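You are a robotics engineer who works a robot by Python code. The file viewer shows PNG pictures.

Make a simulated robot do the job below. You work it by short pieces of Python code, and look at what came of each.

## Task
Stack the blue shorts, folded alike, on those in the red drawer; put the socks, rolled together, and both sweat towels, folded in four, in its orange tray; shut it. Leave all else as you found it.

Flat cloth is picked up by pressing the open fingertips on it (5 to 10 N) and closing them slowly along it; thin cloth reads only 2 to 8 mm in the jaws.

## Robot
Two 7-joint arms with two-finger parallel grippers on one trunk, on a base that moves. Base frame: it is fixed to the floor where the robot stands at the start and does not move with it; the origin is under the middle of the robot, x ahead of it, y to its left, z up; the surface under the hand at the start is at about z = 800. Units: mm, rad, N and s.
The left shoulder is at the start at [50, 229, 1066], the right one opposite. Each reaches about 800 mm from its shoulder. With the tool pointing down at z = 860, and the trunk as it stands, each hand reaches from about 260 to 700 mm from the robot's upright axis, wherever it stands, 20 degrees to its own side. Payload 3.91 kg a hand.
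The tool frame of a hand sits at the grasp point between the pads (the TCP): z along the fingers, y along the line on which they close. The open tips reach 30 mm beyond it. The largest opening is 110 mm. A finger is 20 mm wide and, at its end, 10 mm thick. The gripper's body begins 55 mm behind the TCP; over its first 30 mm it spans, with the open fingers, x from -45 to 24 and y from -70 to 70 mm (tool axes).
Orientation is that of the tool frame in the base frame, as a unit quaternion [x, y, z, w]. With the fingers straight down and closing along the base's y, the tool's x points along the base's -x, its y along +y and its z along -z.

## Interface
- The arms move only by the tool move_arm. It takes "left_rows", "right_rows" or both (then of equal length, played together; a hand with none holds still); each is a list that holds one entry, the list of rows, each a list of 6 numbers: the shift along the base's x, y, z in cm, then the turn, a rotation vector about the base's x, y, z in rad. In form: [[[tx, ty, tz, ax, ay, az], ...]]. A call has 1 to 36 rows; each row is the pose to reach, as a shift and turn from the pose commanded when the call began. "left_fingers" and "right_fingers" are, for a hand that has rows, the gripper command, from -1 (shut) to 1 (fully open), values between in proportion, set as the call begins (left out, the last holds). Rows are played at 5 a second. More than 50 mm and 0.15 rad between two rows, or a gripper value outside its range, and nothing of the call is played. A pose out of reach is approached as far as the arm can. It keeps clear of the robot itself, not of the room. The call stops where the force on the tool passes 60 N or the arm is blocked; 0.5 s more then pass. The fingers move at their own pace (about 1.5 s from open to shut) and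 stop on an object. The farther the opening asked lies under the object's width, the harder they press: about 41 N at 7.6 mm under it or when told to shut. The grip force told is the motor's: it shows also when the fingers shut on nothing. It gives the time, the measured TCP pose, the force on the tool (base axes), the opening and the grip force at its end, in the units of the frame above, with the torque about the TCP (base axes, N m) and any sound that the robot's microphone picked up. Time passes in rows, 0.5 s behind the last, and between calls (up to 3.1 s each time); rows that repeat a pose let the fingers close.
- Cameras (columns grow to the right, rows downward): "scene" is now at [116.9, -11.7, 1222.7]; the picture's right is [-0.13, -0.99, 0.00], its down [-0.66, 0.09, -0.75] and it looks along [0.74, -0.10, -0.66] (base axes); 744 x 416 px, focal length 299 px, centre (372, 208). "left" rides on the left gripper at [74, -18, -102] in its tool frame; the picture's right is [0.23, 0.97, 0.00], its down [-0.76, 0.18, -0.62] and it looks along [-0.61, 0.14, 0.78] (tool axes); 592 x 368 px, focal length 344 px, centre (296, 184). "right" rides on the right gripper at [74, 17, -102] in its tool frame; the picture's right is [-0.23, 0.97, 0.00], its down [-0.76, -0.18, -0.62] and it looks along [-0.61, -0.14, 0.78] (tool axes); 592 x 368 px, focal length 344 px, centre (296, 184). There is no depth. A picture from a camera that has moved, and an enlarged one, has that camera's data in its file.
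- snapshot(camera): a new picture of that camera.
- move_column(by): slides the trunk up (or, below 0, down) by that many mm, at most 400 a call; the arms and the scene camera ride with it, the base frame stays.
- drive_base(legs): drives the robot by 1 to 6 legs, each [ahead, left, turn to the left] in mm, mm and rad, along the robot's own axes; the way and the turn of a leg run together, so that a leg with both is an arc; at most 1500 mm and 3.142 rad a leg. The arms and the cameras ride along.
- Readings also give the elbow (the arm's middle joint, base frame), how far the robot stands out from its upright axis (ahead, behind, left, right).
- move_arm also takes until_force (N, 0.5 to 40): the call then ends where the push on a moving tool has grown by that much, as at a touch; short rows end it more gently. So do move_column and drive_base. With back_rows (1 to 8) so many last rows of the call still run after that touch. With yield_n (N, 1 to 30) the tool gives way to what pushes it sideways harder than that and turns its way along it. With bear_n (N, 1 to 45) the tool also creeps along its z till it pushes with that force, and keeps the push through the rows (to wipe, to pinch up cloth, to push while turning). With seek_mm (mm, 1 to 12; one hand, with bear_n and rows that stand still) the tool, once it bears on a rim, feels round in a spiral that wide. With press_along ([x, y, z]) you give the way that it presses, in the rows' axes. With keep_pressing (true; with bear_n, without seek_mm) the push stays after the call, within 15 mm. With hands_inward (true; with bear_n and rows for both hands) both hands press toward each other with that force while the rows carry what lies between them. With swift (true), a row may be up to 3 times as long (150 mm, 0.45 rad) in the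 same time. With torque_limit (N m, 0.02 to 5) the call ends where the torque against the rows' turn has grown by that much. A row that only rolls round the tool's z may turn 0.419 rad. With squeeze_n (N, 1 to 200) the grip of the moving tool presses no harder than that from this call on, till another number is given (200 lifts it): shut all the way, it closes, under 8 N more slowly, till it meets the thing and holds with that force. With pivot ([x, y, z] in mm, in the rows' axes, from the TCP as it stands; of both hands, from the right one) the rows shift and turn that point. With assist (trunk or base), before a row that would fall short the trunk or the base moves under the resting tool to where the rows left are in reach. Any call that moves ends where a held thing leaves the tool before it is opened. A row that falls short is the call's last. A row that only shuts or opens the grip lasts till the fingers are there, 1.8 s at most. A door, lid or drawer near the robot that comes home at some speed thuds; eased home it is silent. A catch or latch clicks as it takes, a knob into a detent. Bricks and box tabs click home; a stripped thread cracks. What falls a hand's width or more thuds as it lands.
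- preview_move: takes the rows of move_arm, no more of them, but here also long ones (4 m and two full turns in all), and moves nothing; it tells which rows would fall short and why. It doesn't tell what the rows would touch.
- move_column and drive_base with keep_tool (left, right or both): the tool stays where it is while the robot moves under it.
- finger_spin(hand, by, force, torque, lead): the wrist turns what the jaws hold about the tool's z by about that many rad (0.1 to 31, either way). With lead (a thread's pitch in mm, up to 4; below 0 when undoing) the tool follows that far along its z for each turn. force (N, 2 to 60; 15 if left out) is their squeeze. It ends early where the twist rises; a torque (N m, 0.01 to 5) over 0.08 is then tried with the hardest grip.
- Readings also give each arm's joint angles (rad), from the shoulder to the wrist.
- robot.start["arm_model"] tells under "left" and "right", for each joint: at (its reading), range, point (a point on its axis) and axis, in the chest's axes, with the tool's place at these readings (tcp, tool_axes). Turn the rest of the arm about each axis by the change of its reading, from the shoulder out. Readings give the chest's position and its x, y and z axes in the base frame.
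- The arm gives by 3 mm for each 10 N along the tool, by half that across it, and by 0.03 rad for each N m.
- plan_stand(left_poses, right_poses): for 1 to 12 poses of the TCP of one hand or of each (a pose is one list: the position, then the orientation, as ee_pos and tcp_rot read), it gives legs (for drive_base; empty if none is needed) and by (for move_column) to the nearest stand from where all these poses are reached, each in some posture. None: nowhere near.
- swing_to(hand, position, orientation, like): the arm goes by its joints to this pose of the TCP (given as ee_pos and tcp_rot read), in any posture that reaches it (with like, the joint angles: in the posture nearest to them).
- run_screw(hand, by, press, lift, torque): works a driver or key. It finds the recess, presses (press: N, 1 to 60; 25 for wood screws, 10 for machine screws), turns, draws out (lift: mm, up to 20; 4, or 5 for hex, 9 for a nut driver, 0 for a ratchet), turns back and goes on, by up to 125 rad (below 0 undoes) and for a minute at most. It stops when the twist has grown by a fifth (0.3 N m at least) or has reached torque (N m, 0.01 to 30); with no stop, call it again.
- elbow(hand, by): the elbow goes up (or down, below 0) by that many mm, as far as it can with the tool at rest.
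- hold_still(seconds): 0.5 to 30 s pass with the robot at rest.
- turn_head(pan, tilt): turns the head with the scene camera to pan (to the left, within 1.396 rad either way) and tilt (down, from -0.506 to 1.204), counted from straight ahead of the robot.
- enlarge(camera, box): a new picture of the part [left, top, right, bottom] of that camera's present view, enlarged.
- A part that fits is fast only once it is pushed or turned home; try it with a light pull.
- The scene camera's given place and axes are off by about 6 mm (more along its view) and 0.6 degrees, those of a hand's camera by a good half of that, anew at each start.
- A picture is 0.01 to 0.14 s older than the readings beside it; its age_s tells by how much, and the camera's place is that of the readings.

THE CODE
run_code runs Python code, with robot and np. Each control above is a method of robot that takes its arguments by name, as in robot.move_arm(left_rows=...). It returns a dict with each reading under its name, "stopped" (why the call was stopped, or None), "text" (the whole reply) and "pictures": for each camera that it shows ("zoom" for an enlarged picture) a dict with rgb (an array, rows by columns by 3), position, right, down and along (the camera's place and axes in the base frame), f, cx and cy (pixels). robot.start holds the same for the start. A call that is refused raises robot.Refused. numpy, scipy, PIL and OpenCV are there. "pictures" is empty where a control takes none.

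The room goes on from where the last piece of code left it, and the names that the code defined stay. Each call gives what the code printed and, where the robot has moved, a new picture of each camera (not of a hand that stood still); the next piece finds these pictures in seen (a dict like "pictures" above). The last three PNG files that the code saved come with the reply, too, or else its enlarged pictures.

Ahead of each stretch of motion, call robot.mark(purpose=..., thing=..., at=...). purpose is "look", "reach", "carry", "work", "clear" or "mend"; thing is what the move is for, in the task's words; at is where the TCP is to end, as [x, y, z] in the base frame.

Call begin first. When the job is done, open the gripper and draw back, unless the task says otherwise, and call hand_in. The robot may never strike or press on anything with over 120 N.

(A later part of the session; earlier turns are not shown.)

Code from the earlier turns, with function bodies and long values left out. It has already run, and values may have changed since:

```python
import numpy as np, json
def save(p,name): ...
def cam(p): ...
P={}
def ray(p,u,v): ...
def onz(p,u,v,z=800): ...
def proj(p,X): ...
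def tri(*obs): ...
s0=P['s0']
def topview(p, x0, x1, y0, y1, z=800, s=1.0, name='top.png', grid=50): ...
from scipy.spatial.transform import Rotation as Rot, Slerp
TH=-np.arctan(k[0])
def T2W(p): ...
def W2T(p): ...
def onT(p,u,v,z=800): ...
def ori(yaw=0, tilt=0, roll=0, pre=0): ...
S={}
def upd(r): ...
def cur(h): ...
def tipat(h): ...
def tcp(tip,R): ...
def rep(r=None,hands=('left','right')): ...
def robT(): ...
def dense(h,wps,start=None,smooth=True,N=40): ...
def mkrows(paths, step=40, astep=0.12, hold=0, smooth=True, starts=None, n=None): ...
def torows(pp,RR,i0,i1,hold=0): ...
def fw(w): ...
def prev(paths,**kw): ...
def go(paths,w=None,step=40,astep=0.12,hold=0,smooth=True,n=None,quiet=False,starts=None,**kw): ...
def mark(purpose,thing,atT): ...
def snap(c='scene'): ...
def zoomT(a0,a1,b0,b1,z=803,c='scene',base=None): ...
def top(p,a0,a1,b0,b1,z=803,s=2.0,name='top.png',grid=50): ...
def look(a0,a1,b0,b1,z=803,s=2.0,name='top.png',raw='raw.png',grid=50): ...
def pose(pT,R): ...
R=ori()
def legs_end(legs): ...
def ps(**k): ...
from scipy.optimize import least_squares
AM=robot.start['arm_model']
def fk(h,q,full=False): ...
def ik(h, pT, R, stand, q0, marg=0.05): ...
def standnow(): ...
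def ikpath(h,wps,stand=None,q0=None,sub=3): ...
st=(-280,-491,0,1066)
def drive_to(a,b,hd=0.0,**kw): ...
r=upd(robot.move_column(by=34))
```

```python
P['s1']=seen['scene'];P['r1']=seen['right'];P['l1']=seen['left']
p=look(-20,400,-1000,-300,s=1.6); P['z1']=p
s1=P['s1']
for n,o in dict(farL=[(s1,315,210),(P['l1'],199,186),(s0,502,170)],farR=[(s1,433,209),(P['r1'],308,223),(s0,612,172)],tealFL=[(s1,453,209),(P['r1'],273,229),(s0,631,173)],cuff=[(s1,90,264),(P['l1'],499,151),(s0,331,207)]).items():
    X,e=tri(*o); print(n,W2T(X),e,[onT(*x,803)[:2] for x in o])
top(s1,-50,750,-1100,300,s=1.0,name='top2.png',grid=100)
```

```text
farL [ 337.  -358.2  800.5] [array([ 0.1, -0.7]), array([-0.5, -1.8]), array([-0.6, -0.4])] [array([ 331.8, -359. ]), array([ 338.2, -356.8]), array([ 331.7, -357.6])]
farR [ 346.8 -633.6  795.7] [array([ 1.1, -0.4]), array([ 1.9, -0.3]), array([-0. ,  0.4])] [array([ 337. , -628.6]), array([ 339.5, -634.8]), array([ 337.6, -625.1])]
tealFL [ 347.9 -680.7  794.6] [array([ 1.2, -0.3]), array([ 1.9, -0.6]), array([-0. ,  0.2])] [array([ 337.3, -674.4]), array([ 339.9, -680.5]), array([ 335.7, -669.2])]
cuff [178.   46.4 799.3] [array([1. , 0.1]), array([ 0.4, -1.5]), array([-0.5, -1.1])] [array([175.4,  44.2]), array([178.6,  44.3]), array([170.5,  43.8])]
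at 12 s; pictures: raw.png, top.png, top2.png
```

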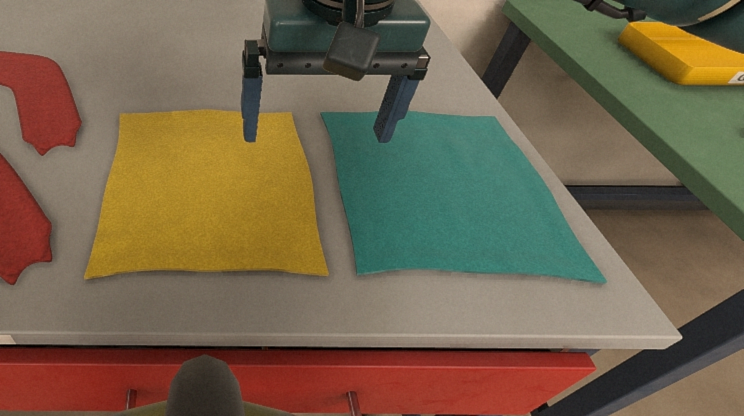

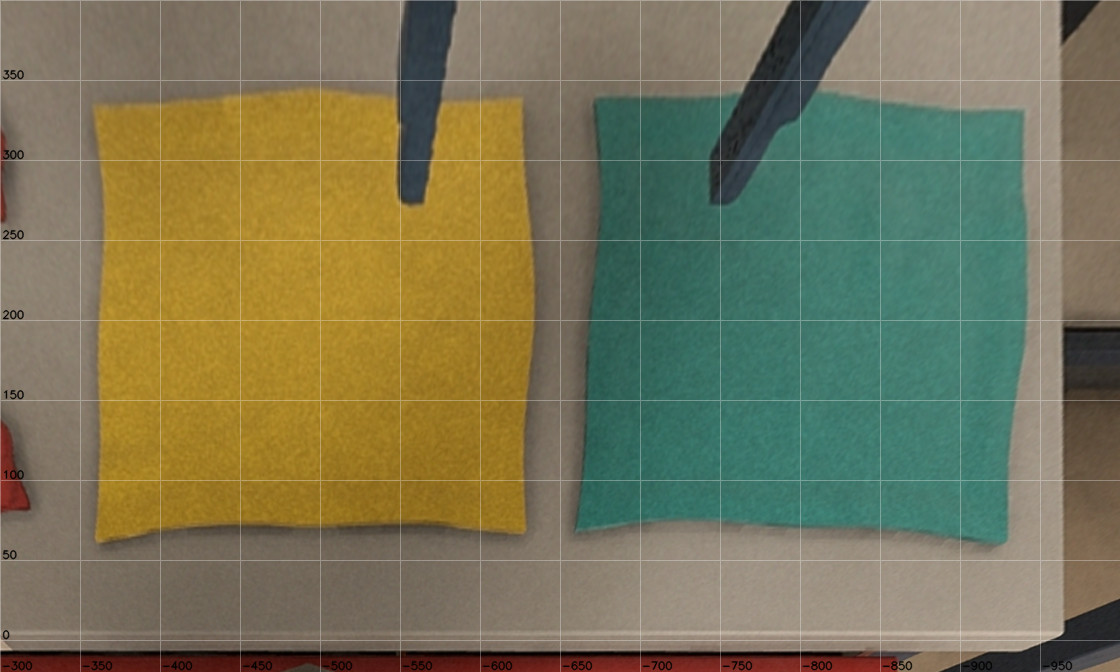

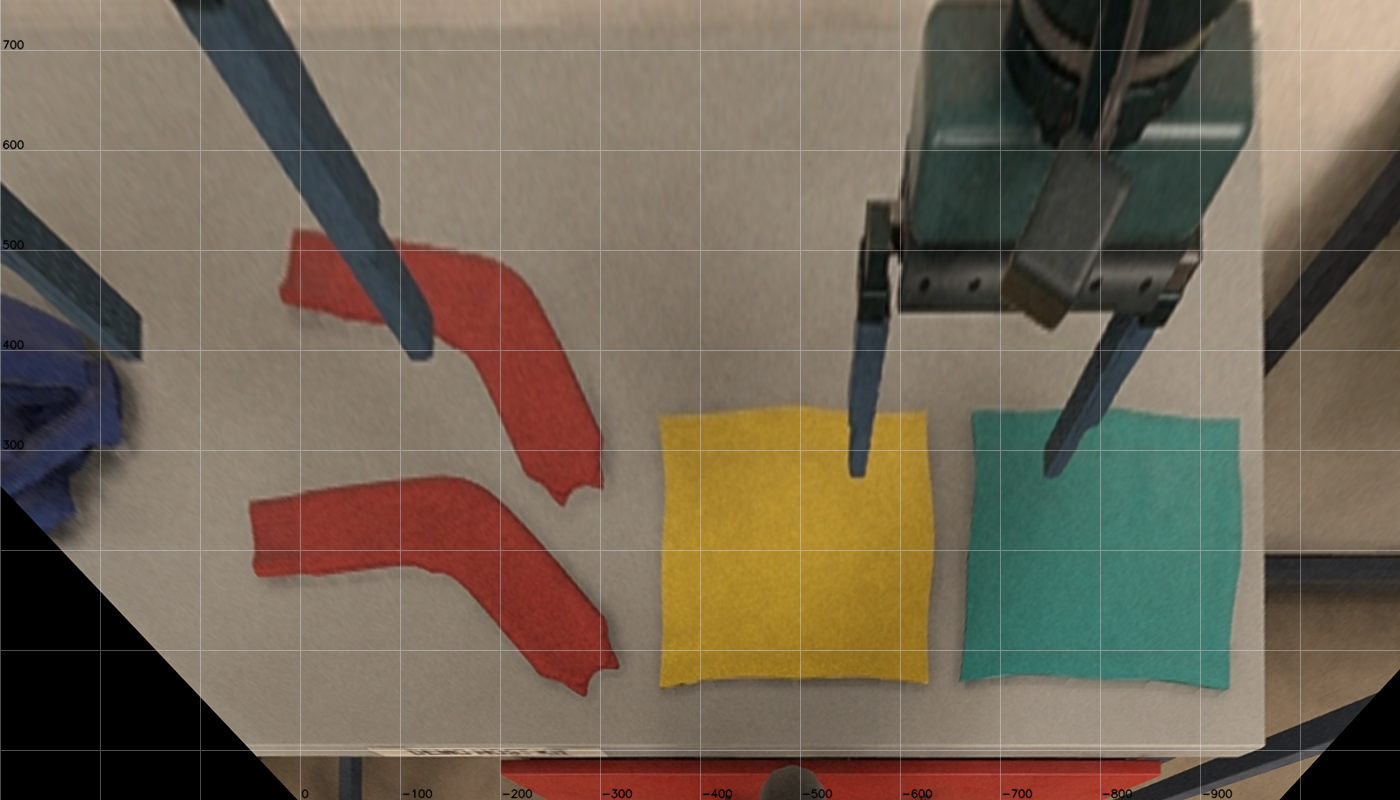

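```python
R=ori()
mark('reach','yellow sweat towel, far corners',[325,-391,833])
paths={'left':[([285,-380,925],R),([325,-391,846],R)],'right':[([285,-598,905],R),([325,-598,846],R)]}
prev(paths)
r=go(paths,w={'left':40,'right':40},step=[42,25])
```

```text
10 rows: every row is in reach
t 14.6 stopped: None []
  left tcp [ 325.2 -391.4  846.3] tip [ 325.2 -391.3  816.3] z [-0.0, 0.0, -1.0] y [0.0, 1.0, 0.0] F [-0.1 -0.2  0.2] w 40.2 g 0.1 q [1.576, 0.086, -1.929, 0.67, 1.857, -1.358, 0.546]
  right tcp [ 324.2 -597.8  845.5] tip [ 324.1 -597.8  815.5] z [-0.0, -0.0, -1.0] y [0.0, 1.0, -0.0] F [-0.1  0.1  0.3] w 39.8 g 0.0 q [1.442, 0.14, -1.524, 0.712, -1.677, 1.496, -2.562]
at 15 s; pictures: scene, right, left
```

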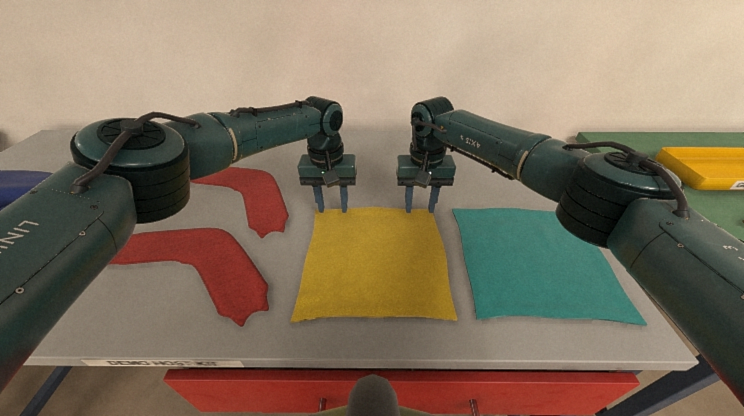

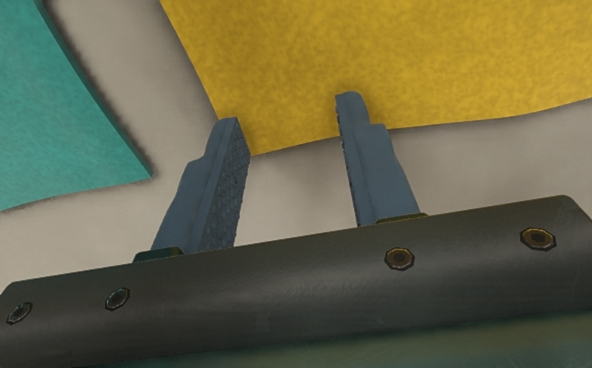

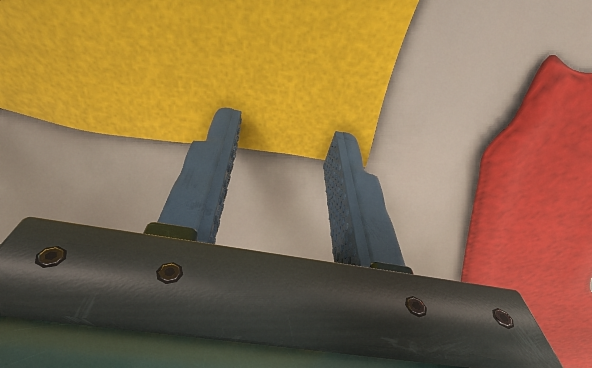

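```python
P['r2']=seen['right'];P['l2']=seen['left']
print('L corner',[onT(P['l2'],366,167,z) for z in(798,803,808)],'edge',onT(P['l2'],243,148,803))
print('R corner',[onT(P['r2'],245,157,z) for z in(798,803,808)],'edge',onT(P['r2'],338,139,803))
X,e=tri((P['l2'],366,167),(P['l1'],199,186));print(W2T(X),e)
X,e=tri((P['r2'],150,179),(P['r1'],273,229));print(W2T(X),e)
a=robot.enlarge(camera='left',box=[190,80,420,220]);a=robot.enlarge(camera='right',box=[180,70,410,210])
p=zoomT(290,380,-660,-330)
```

```text
L corner [array([ 348. , -346.4,  798. ]), array([ 344.8, -348.5,  803. ]), array([ 341.6, -350.5,  808. ])] edge [ 347.4 -412.1  803. ]
R corner [array([ 342.6, -630.3,  798. ]), array([ 339.5, -628.6,  803. ]), array([ 336.4, -627. ,  808. ])] edge [ 339.8 -581.2  803. ]
[ 334.3 -354.5  812.9] [array([-0.9, -7.7]), array([0.3, 2.5])]
[ 339.9 -680.8  804.1] [array([ 0.7, -1.4]), array([-0.3,  0.6])]
at 15 s; pictures: 049_zoom.png, 050_zoom.png, 052_zoom.png
```

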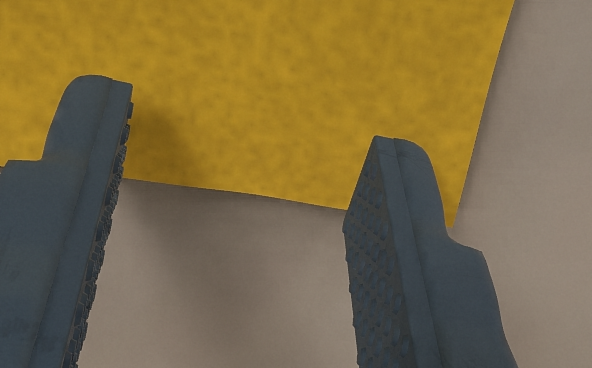

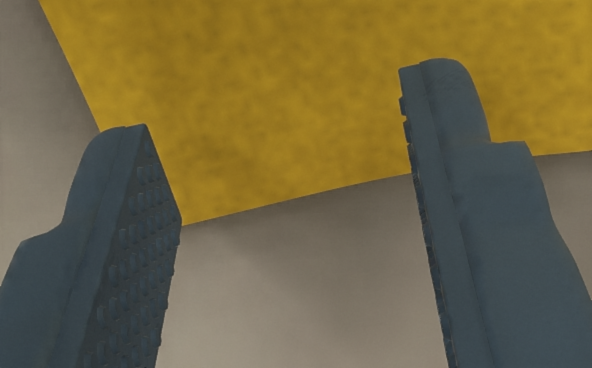

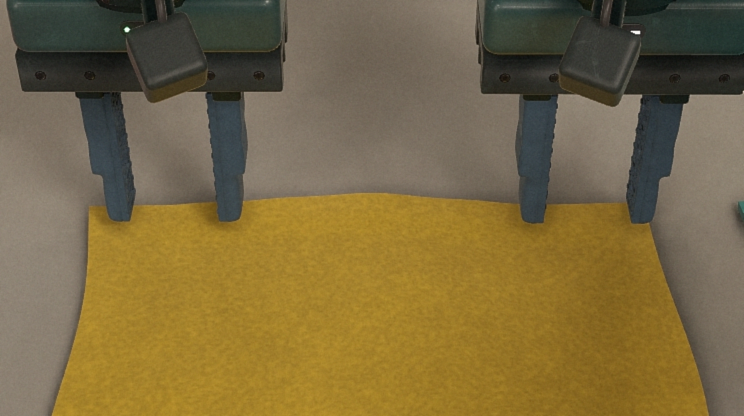

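```python
for h,p in(('left',P['l2']),('right',P['r2'])):
    c,Q=cur(h); print(h,[proj(p,T2W(c+Q.apply([10,s*20,30]))) for s in(-1,1)],[proj(p,T2W(c+Q.apply([-10,s*20,30]))) for s in(-1,1)])
r=go({'left':[([330,-386,838],R)],'right':[([326,-597,838],R)]},step=6,hold=7,bear_n=7)
print(r['text'])
```

```text
left [array([251.4, 100.9]), array([344.4, 120.7])] [array([244.8, 141.7]), array([330.9, 158.5])]
right [array([246.5, 120.7]), array([339.1, 100.7])] [array([260.1, 158.3]), array([345.9, 141.4])]
t 16.5 stopped: None []
  left tcp [ 329.5 -386.8  834.7] tip [ 329.6 -386.8  804.7] z [0.0, 0.0, -1.0] y [-0.01, 1.0, 0.0] F [-0.6 -0.8  6.9] w 40.2 g 0.0 q [1.543, 0.068, -1.922, 0.611, 1.847, -1.347, 0.517]
  right tcp [ 326.6 -597.3  834. ] tip [ 326.7 -597.2  804. ] z [0.0, 0.0, -1.0] y [0.0, 1.0, 0.0] F [-0.6 -0.6  6.7] w 39.8 g 0.1 q [1.422, 0.124, -1.525, 0.672, -1.681, 1.468, -2.585]
clock: 16.5
left_ee_pos: [679.6, -441.4, 834.7]
left_tcp_rot: [0.091, 0.996, 0.0, 0.002]
left_contact_force: [-0.7, -0.7, 6.9]
left_mean force: [-0.76, -0.65, 6.99]
left_wrist_torque: [0.06, 0.01, -0.04]
left_gripper_width: 40.2
left_grip_force: 0.0
left_joint angles: [1.543, 0.068, -1.922, 0.611, 1.847, -1.347, 0.517]
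left_elbow: [442.9, -267.0, 1084.9]
right_ee_pos: [637.6, -647.7, 834.0]
right_tcp_rot: [0.095, 0.995, 0.002, 0.002]
right_contact_force: [-0.7, -0.5, 6.7]
right_mean force: [-0.7, -0.38, 6.73]
right_wrist_torque: [-0.04, 0.04, 0.0]
right_gripper_width: 39.8
right_grip_force: 0.1
right_joint angles: [1.422, 0.124, -1.525, 0.672, -1.681, 1.468, -2.585]
right_elbow: [352.0, -736.9, 1055.0]
left joints allow a turn about the tool's z of: [3.491, -2.443]
right joints allow a turn about the tool's z of: [5.585, -0.349]
trunk travel left (down, up): [-320.0, 183.0]
robot x, y, heading: [45.8, -428.8, -0.182]
stands out: [670.0, 300.0, 300.0, 310.0]
chest position: [45.0, -429.3, 1100.0]
chest axes: [[0.9834, -0.1817, 0.0015], [0.1817, 0.9834, 0.0001], [-0.0015, 0.0001, 1.0]]
head pan, tilt: [0.002, 0.721]
at 17 s; pictures: scene, right, left
```

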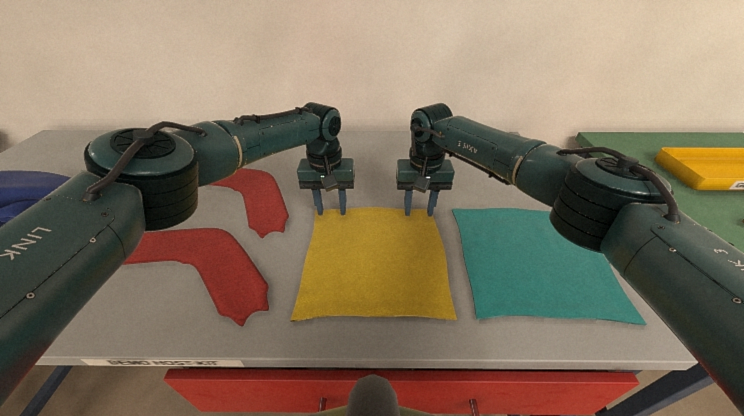

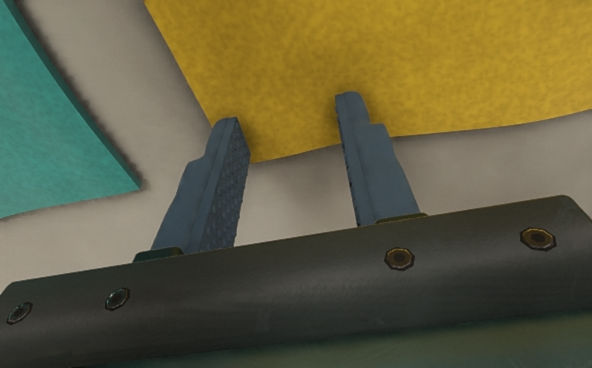

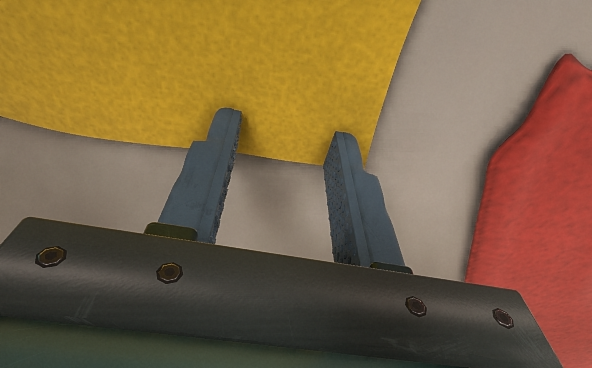

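```python
def rel(h,d,Q=None):
    p,Q0=cur(h); return (p+np.array(d,float),Q if Q is not None else Q0)
mark('work','yellow sweat towel: pinch the far corners',[330,-402,834])
r=go({'left':[rel('left',[0,-8,0])],'right':[rel('right',[0,8,0])]},w={'left':20,'right':20},n=1,hold=1,bear_n=7)
r=go({'left':[rel('left',[0,-7,0])],'right':[rel('right',[0,7,0])]},w={'left':0,'right':0},n=1,hold=3,bear_n=7)
p=zoomT(250,400,-660,-330)
```

```text
t 17.6 stopped: None []
  left tcp [ 329.9 -393.8  834.9] tip [ 330.1 -393.8  804.9] z [0.01, 0.0, -1.0] y [-0.01, 1.0, 0.0] F [-0.3  0.7  6.8] w 18.5 g 1.2 q [1.539, 0.045, -1.918, 0.59, 1.841, -1.349, 0.518]
  right tcp [ 326.5 -588.3  834.4] tip [ 326.8 -588.1  804.4] z [0.01, 0.01, -1.0] y [-0.0, 1.0, 0.01] F [-0.   1.2  6. ] w 20.2 g 1.8 q [1.422, 0.101, -1.525, 0.654, -1.681, 1.464, -2.581]
t 18.8 stopped: None []
  left tcp [ 329.9 -400.3  834.5] tip [ 330.1 -400.3  804.5] z [0.01, -0.0, -1.0] y [-0.01, 1.0, -0.0] F [1.2 1.2 8.4] w 4.0 g 40.4 q [1.534, 0.031, -1.911, 0.578, 1.84, -1.349, 0.524]
  right tcp [ 326.6 -582.6  834.1] tip [ 326.7 -582.4  804.1] z [0.0, 0.0, -1.0] y [-0.0, 1.0, 0.0] F [ 0.6 -1.8  6.2] w 4.0 g 40.7 q [1.422, 0.079, -1.527, 0.632, -1.682, 1.466, -2.583]
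at 19 s; pictures: scene, right, left, 058_zoom.png
```

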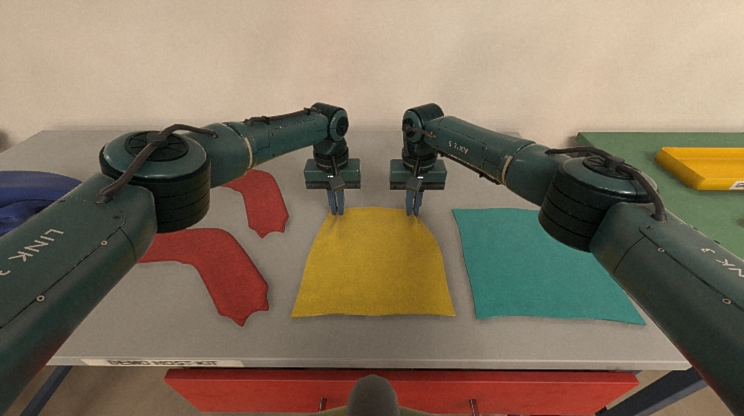

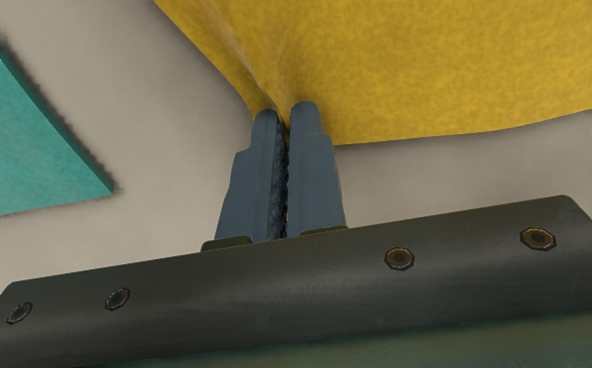

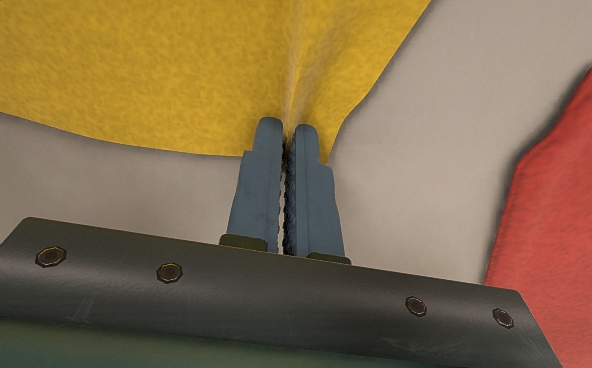

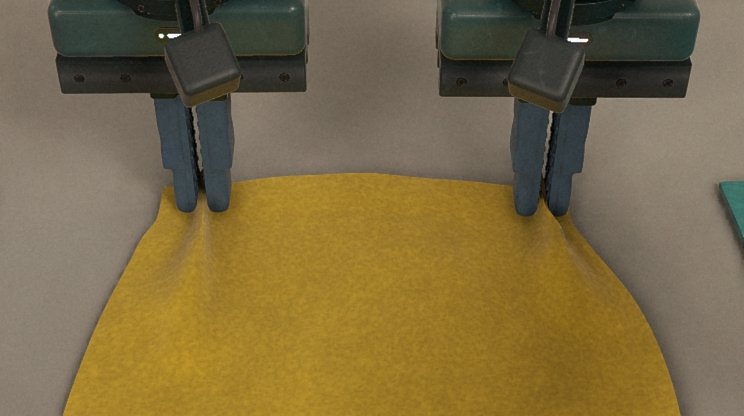

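```python
def arc2(bl,br,a0,a1,H,tilt1,z0=805,z1=818,m=8):
    out={'left':[],'right':[]}
    for i in range(1,m+1):
        s=i/m; ph=np.pi*s
        a=(a0+a1)/2+(a0-a1)/2*np.cos(ph); z=z0+(z1-z0)*s+H*np.sin(ph)
        Q=ori(tilt=tilt1*min(1,s*1.15))
        out['left'].append((tcp([a,bl,z],Q),Q)); out['right'].append((tcp([a,br,z],Q),Q))
    return out
paths=arc2(-400,-583,328,84,85,38)
prev(paths)
mark('work','yellow sweat towel: first fold',paths['left'][-1][0])
r=go(paths,step=26)
p=look(0,360,-680,-320)
```

```text
9 rows: every row is in reach
t 22.0 stopped: None []
  left tcp [  65.9 -400.9  840.1] tip [  84.4 -401.   816.5] z [0.62, -0.0, -0.79] y [-0.0, 1.0, -0.0] F [1.5 0.3 6.7] w 3.8 g 41.0 q [1.78, 0.372, -2.232, 2.384, 0.667, -1.4, 2.243]
  right tcp [  65.5 -582.3  839.2] tip [  84.  -582.3  815.6] z [0.62, -0.0, -0.79] y [0.0, 1.0, 0.0] F [ 1.  -0.   3.4] w 3.8 g 41.1 q [1.361, 0.565, -1.857, 2.388, -2.616, 1.653, -1.239]
at 22 s; pictures: scene, right, left, raw.png, top.png
```

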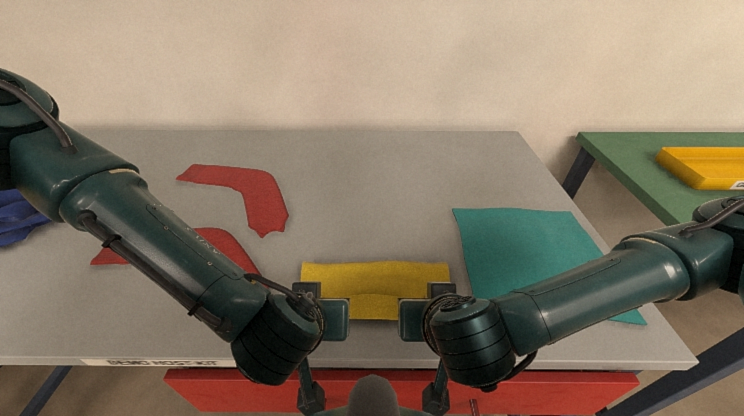

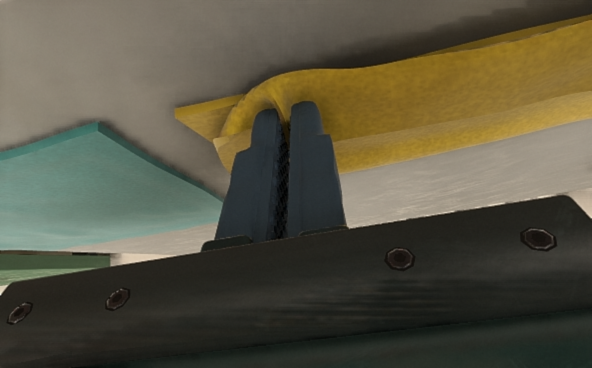

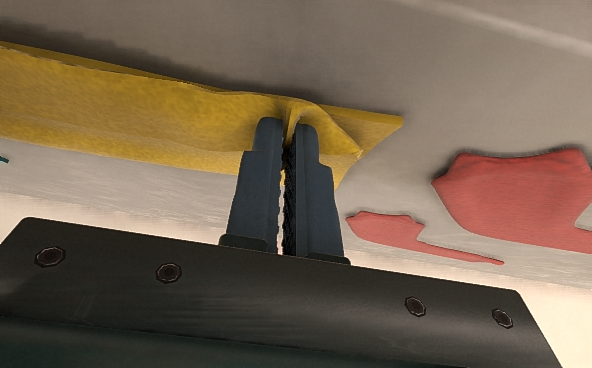

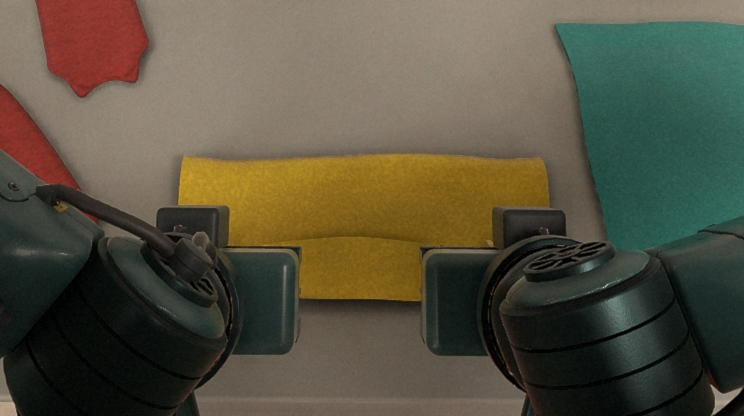

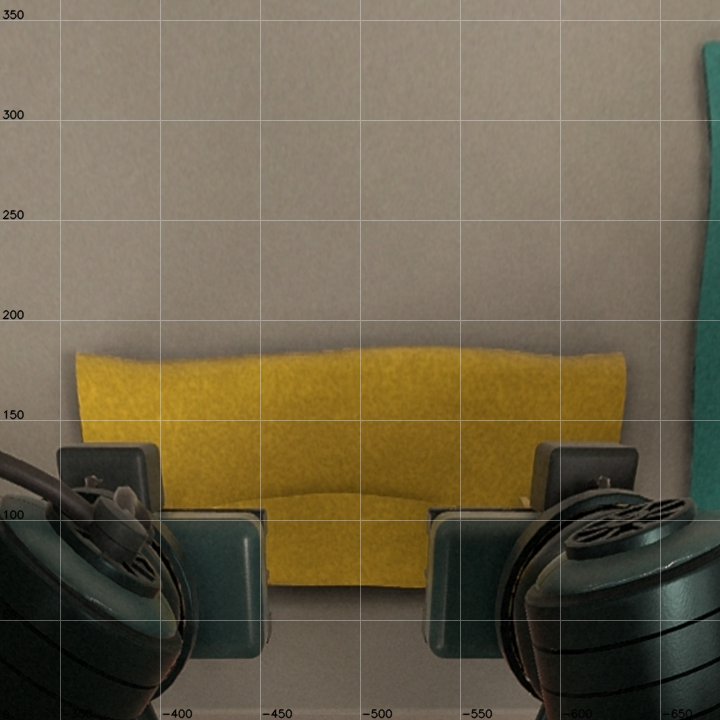

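```python
def two(bl,br,pts):
    out={'left':[],'right':[]}
    for a,z,t in pts:
        Q=ori(tilt=t); out['left'].append((tcp([a,bl,z],Q),Q)); out['right'].append((tcp([a,br,z],Q),Q))
    return out
paths=two(-400,-583,[(100,870,42),(155,922,48),(212,918,52),(165,903,60),(125,870,66),(108,840,68)])
prev(paths)
for h in paths: ikpath(h,paths[h])
```

```text
9 rows: every row is in reach
left [  80. -400.  892.] err 0.0 0.000 [1.91, 0.41, -2.15, 2.43, 0.76, -1.42, 2.19] elbow [  30. -152. 1185.]
left [ 133. -400.  942.] err 0.0 0.000 [2.02, 0.47, -2.12, 2.33, 0.8, -1.35, 2.05] elbow [  13. -137. 1213.]
left [ 188. -400.  936.] err 0.0 0.000 [1.98, 0.46, -2.16, 2.17, 0.7, -1.26, 2.0] elbow [  19. -139. 1202.]
left [ 139. -400.  918.] err 0.0 0.000 [1.89, 0.4, -2.22, 2.34, 0.45, -1.53, 2.22] elbow [  34. -156. 1179.]
left [  98. -400.  882.] err 0.0 0.000 [1.73, 0.27, -2.33, 2.4, 0.24, -1.8, 2.38] elbow [  54. -191. 1133.]
left [  80. -400.  851.] err 0.0 0.000 [1.61, 0.21, -2.41, 2.36, 0.14, -1.9, 2.44] elbow [  60. -211. 1097.]
right [  80. -583.  892.] err 0.0 0.000 [1.46, 0.58, -1.76, 2.43, -2.52, 1.7, -1.28] elbow [  25. -873. 1066.]
right [ 133. -583.  942.] err 0.0 0.000 [1.57, 0.61, -1.69, 2.34, -2.48, 1.64, -1.39] elbow [  22. -881. 1096.]
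right [ 188. -583.  936.] err 0.0 0.000 [1.56, 0.61, -1.72, 2.18, -2.58, 1.5, -1.47] elbow [  22. -881. 1093.]
right [ 139. -583.  918.] err 0.0 0.000 [1.6, 0.55, -1.95, 2.35, -2.81, 1.65, -1.2] elbow [  31. -866. 1099.]
right [  98. -583.  882.] err 0.0 0.000 [1.83, 0.17, -2.42, 2.4, -2.81, 1.76, -0.61] elbow [  57. -760. 1163.]
right [  80. -583.  851.] err 1.5 0.012 [1.75, 0.03, -2.52, 2.36, -2.81, 1.86, -0.46] elbow [  64. -717. 1139.]
at 22 s; pictures: scene
```

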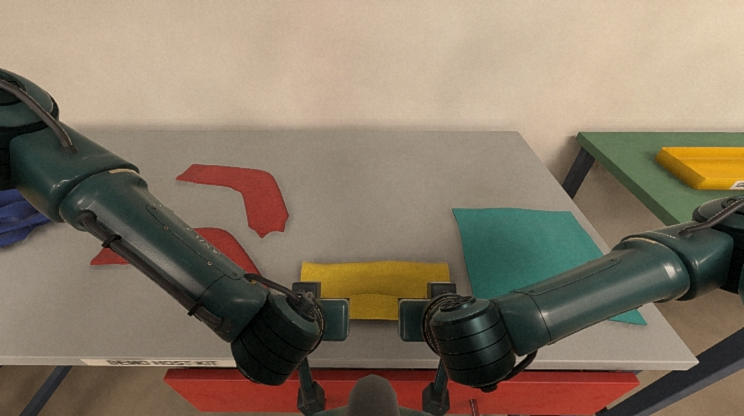

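```python
paths=two(-400,-583,[(100,870,42),(155,922,48),(212,918,52),(165,903,57),(125,870,61),(108,840,62)])
mark('mend','yellow sweat towel: first fold',paths['left'][-1][0])
r=go(paths,step=28)
p=look(0,360,-680,-320)
```

```text
t 24.9 stopped: None []
  left tcp [  80.6 -400.   852. ] tip [ 106.9 -399.9  837.6] z [0.88, 0.0, -0.48] y [-0.0, 1.0, 0.0] F [-0.2 -1.   0.6] w 3.8 g 41.1 q [1.67, 0.241, -2.372, 2.382, 0.258, -1.782, 2.428]
  right tcp [  81.3 -583.3  852.7] tip [ 107.8 -583.3  838.6] z [0.88, -0.0, -0.47] y [-0.0, 1.0, -0.0] F [ 0.   0.3 -0.1] w 3.8 g 40.8 q [1.695, 0.209, -2.396, 2.384, -2.862, 1.784, -0.67]
at 25 s; pictures: scene, right, left, raw.png, top.png
```

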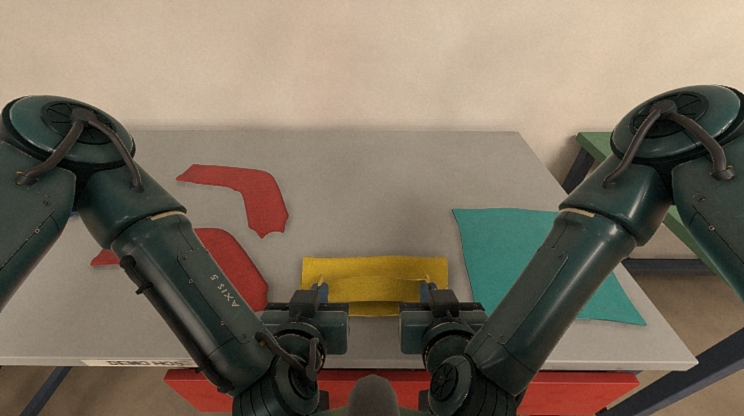

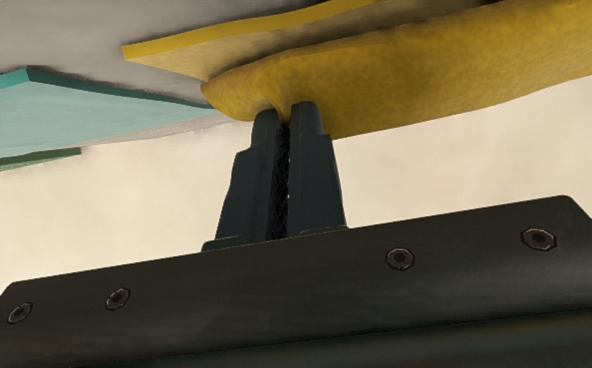

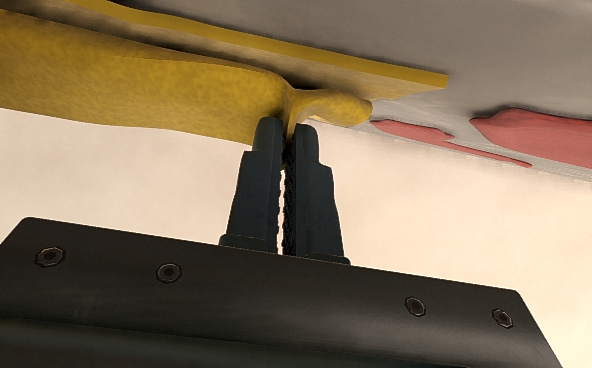

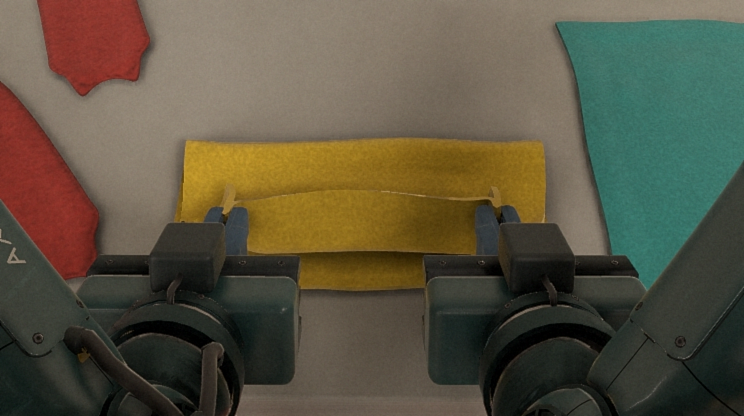

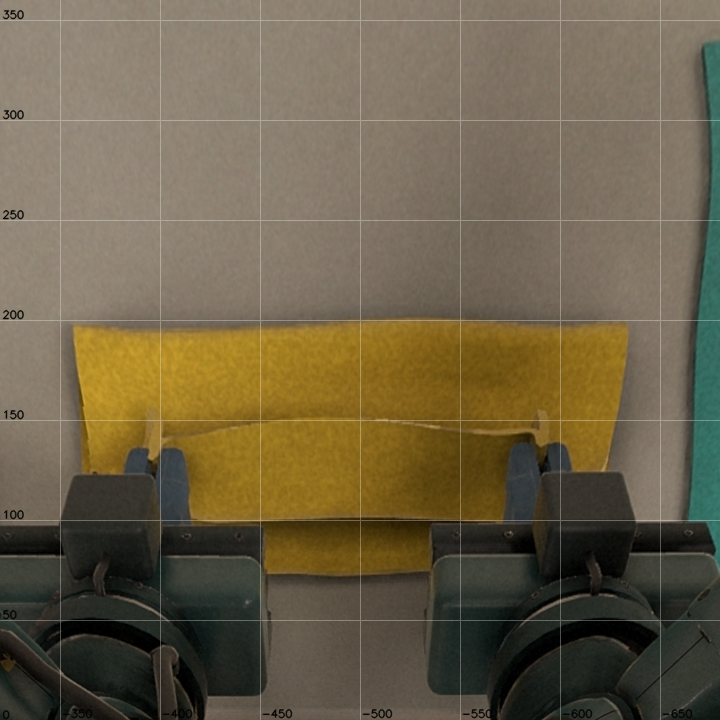

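```python
paths={'left':[(tcp([98,-392,845],ori(tilt=60)),ori(tilt=60)),(tcp([85,-370,900],ori(tilt=35)),ori(tilt=35))],
       'right':[(tcp([98,-591,845],ori(tilt=60)),ori(tilt=60)),(tcp([85,-615,900],ori(tilt=35)),ori(tilt=35))]}
prev(paths)
mark('clear','yellow sweat towel',paths['left'][-1][0])
r=go(paths,w={'left':45,'right':45},step=[10,30])
p=look(0,360,-680,-320)
```

```text
4 rows: left hand would fall short: row 2, 3, 4 (row 2: joint 4 at its end (1 is at the shoulder); short by 10.0 mm and 0.052 rad; another posture of the arm reaches the last pose; with assist the robot looks for a place from which the rows are in reach)
right hand would fall short: row 2, 3, 4 (row 2: joint 4 at its end (1 is at the shoulder); short by 11.0 mm and 0.052 rad; another posture of the arm reaches the last pose; with assist the robot looks for a place from which the rows are in reach)
t 30.0 stopped: None []
  left tcp [  68.2 -370.6  924.3] tip [  85.5 -370.8  899.8] z [0.58, -0.01, -0.82] y [0.01, 1.0, -0.0] F [-0.  -0.5 -0.3] w 45.0 g 0.0 q [2.046, 0.6, -2.11, 2.499, 0.983, -1.309, 2.002]
  right tcp [  67.5 -615.1  924.2] tip [  84.7 -615.1  899.7] z [0.57, 0.0, -0.82] y [-0.0, 1.0, 0.0] F [ 0.3  0.2 -0.2] w 45.0 g 0.2 q [2.089, 0.585, -2.147, 2.505, -2.142, 1.283, -1.11]
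at 30 s; pictures: scene, right, left, raw.png, top.png
```

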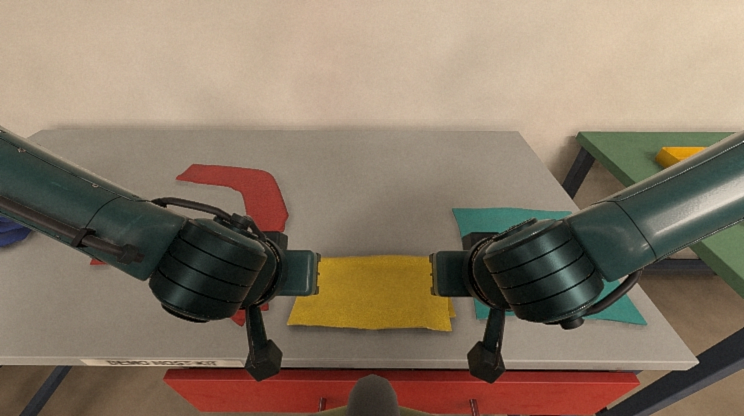

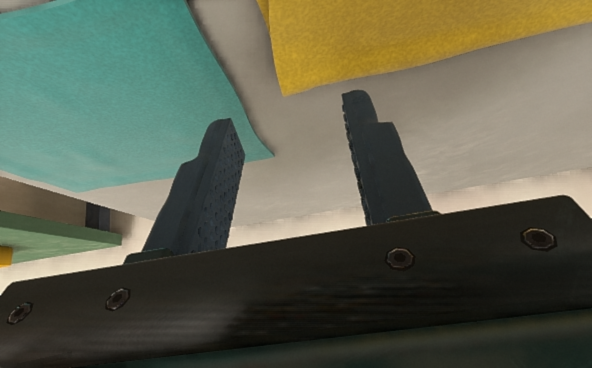

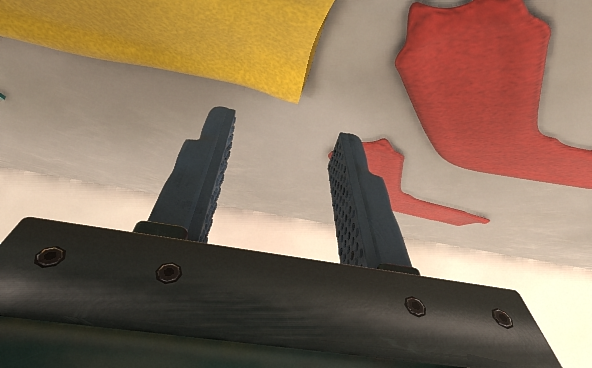

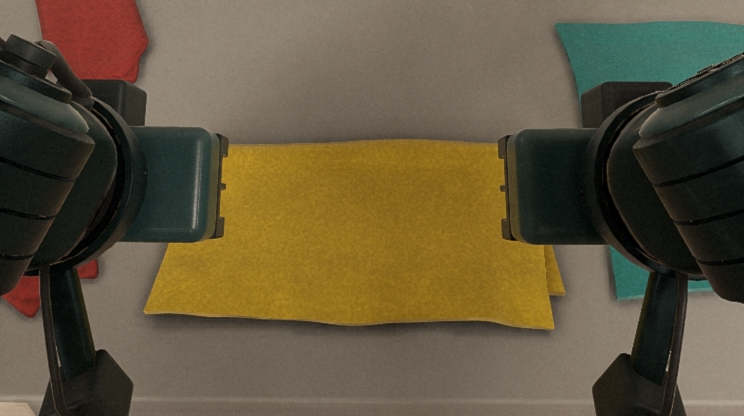

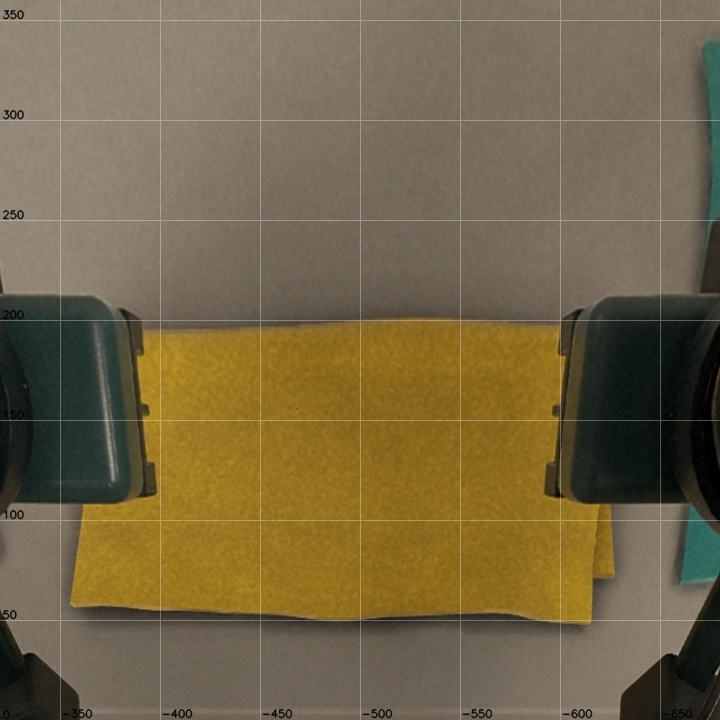

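```python
def safe(paths,**kw):
    pk={k_:v for k_,v in kw.items() if k_ in('step','astep','smooth','n')}
    r=prev(paths,**pk)
    if 'every row is in reach' not in r['text']: raise RuntimeError('not in reach')
    return go(paths,**kw)
Rm=ori(yaw=-90)
paths={'left':[([95,-290,965],ori(tilt=18)),([130,-170,1000],ori()),([135,-150,1010],ori())],
       'right':[([105,-560,935],ori(yaw=-30,tilt=15)),([128,-400,885],ori(yaw=-82)),([130,-371,848],Rm)]}
q=ikpath('right',paths['right'])
fold=[(-385,840,-8),(-420,880,-22),(-470,900,-38),(-520,892,-52),(-555,868,-60),(-570,846,-62)]
ikpath('right',[(tcp([130,b,z],ori(-90,t)),ori(-90,t)) for b,z,t in fold],q0=q)
mark('reach','yellow sweat towel, left end',[130,-371,838])
r=safe(paths,w={'right':70},step=[40,40,25],astep=0.13)
p=look(0,360,-680,-320)
```

```text
right [ 105 -560  935] err 0.0 0.000 [1.98, 0.39, -1.92, 2.02, -1.54, 1.37, -1.04] elbow [  29. -820. 1209.]
right [ 128 -400  885] err 0.0 0.000 [1.75, -0.06, -1.87, 1.4, -1.33, 1.3, -0.31] elbow [  60. -683. 1149.]
right [ 130 -371  848] err 0.0 0.000 [1.68, -0.17, -1.91, 1.26, -1.35, 1.26, -0.19] elbow [  57. -649. 1124.]
right [ 130. -389.  870.] err 0.0 0.000 [1.7, -0.01, -1.86, 1.44, -1.37, 1.16, -0.17] elbow [  63. -699. 1135.]
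right [ 130. -431.  908.] err 0.0 0.000 [1.71, 0.29, -1.78, 1.69, -1.38, 1.01, -0.21] elbow [  56. -789. 1137.]
right [ 130. -488.  924.] err 0.0 0.000 [1.61, 0.62, -1.7, 1.88, -1.32, 0.84, -0.42] elbow [  20. -883. 1106.]
right [ 130. -544.  910.] err 0.0 0.000 [1.39, 0.87, -1.58, 1.92, -1.12, 0.73, -0.81] elbow [ -32. -945. 1060.]
right [ 130. -581.  883.] err 0.0 0.000 [1.18, 0.98, -1.47, 1.87, -0.91, 0.72, -1.17] elbow [ -68. -967. 1028.]
right [ 130. -596.  860.] err 0.0 0.000 [1.08, 1.0, -1.43, 1.82, -0.84, 0.74, -1.32] elbow [ -79. -970. 1015.]
14 rows: every row is in reach
t 33.2 stopped: None []
  left tcp [ 135.  -149.3 1009.7] tip [ 134.9 -149.2  979.7] z [-0.0, 0.0, -1.0] y [-0.0, 1.0, 0.0] F [ 0.4 -0.1  0. ] w 45.0 g 0.1 q [2.271, 1.101, -2.138, 1.799, 1.876, -1.58, 0.609]
  right tcp [ 130.4 -371.5  847.8] tip [ 130.3 -371.5  817.8] z [-0.0, 0.0, -1.0] y [1.0, -0.0, -0.0] F [0.1 0.  0.4] w 70.0 g 0.1 q [1.693, -0.176, -1.941, 1.257, -1.319, 1.243, -0.199]
at 33 s; pictures: scene, right, left, raw.png, top.png
```

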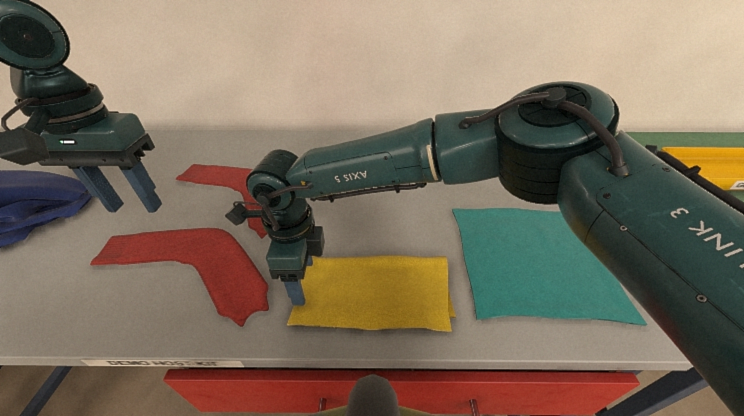

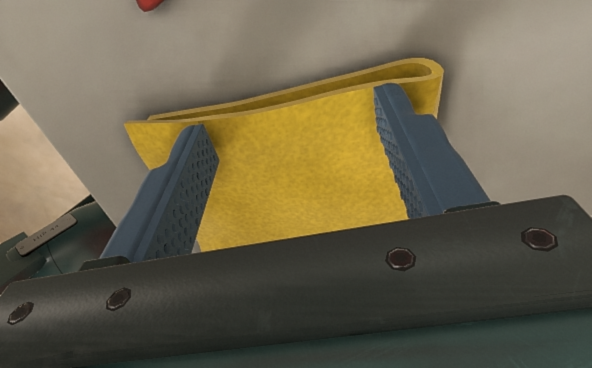

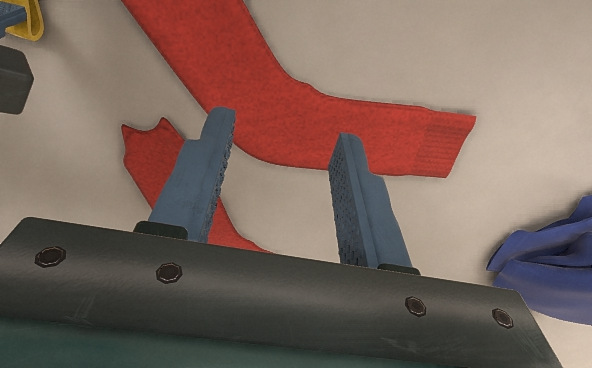

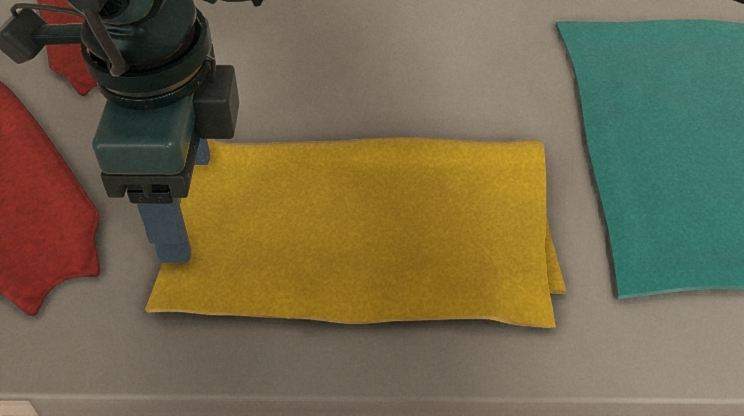

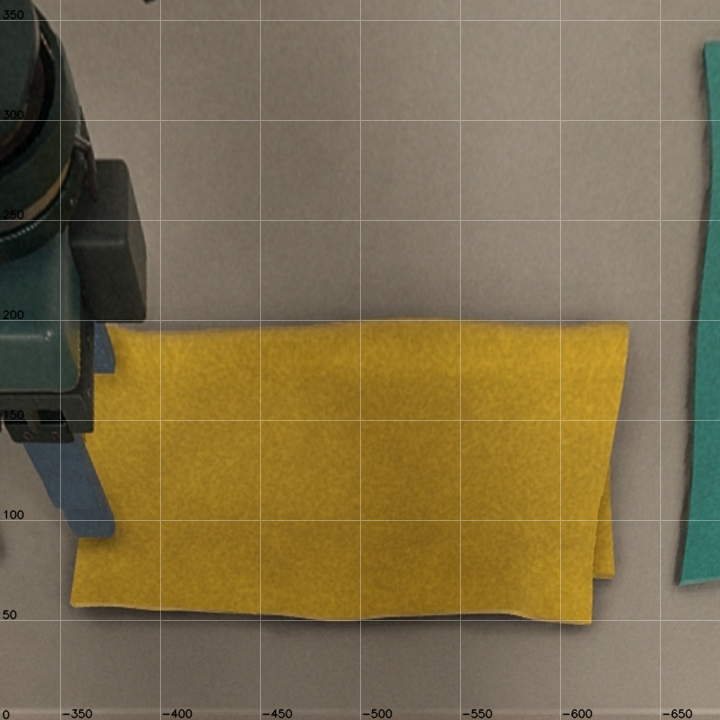

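```python
def pinch(hands,N=7,steps=(35,0),shift=None):
    for i,wd in enumerate(steps):
        last=i==len(steps)-1
        r=go({h:[rel(h,(shift or {}).get(h,[0,0,0]))] for h in hands},w={h:wd for h in hands},n=1,hold=3 if last else 1,bear_n=N,quiet=not last)
    return r
r=go({'right':[([128,-375,839],Rm)]},step=6,hold=5,bear_n=8)
mark('work','yellow sweat towel: pinch the left end',[128,-375,836])
r=pinch(['right'],8,(35,0))
z=robot.enlarge(camera='right',box=[140,20,460,220])
```

```text
t 34.8 stopped: None []
  right tcp [ 128.4 -373.7  837.2] tip [ 128.6 -373.5  807.2] z [0.01, 0.01, -1.0] y [1.0, -0.0, 0.01] F [0.4 1.1 8.7] w 70.0 g 0.0 q [1.679, -0.169, -1.957, 1.278, -1.344, 1.211, -0.18]
t 38.5 stopped: None []
  right tcp [ 129.1 -374.5  839.1] tip [ 129.4 -374.4  809.1] z [0.01, 0.0, -1.0] y [1.0, -0.0, 0.01] F [ 1.2 -0.7  8.9] w 10.8 g 40.4 q [1.686, -0.166, -1.955, 1.283, -1.347, 1.215, -0.176]
at 39 s; pictures: scene, right, 084_zoom.png
```

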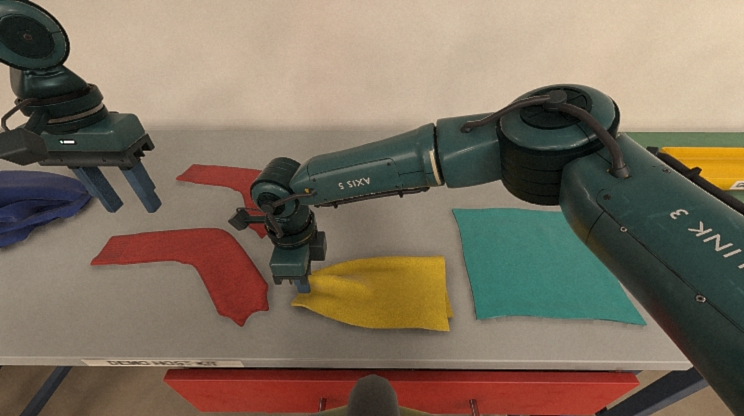

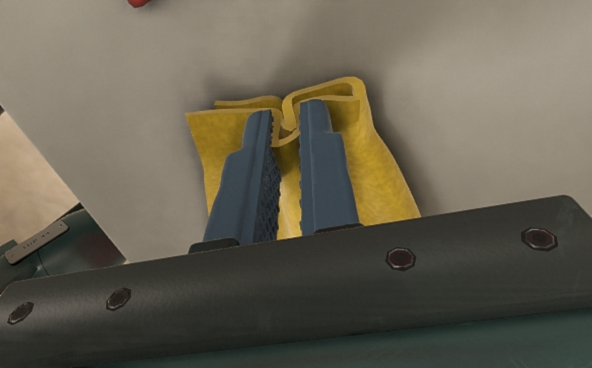

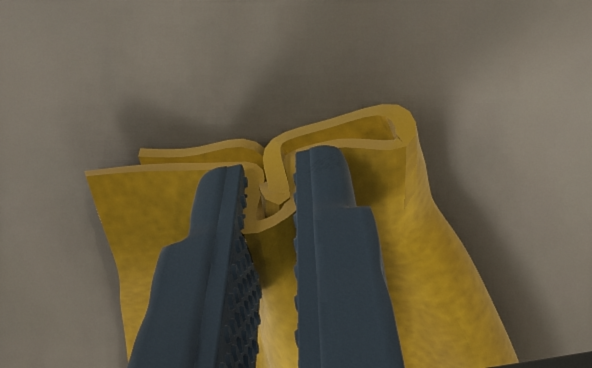

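```python
fold=[(-388,842,-8),(-422,882,-22),(-470,902,-38),(-518,894,-52),(-552,870,-60),(-566,848,-62)]
paths={'right':[(tcp([128,b,z],ori(-90,t)),ori(-90,t)) for b,z,t in fold]}
mark('work','yellow sweat towel: second fold',paths['right'][-1][0])
r=safe(paths,step=26)
p=look(0,260,-680,-400,s=2.5)
```

```text
11 rows: every row is in reach
t 41.2 stopped: None []
  right tcp [ 127.  -592.4  858.2] tip [ 126.8 -566.   844.1] z [-0.01, 0.88, -0.47] y [1.0, 0.01, 0.0] F [-0.1  0.7  0.6] w 10.0 g 38.3 q [1.087, 0.991, -1.45, 1.829, -0.841, 0.728, -1.318]
at 41 s; pictures: scene, right, raw.png, top.png
```

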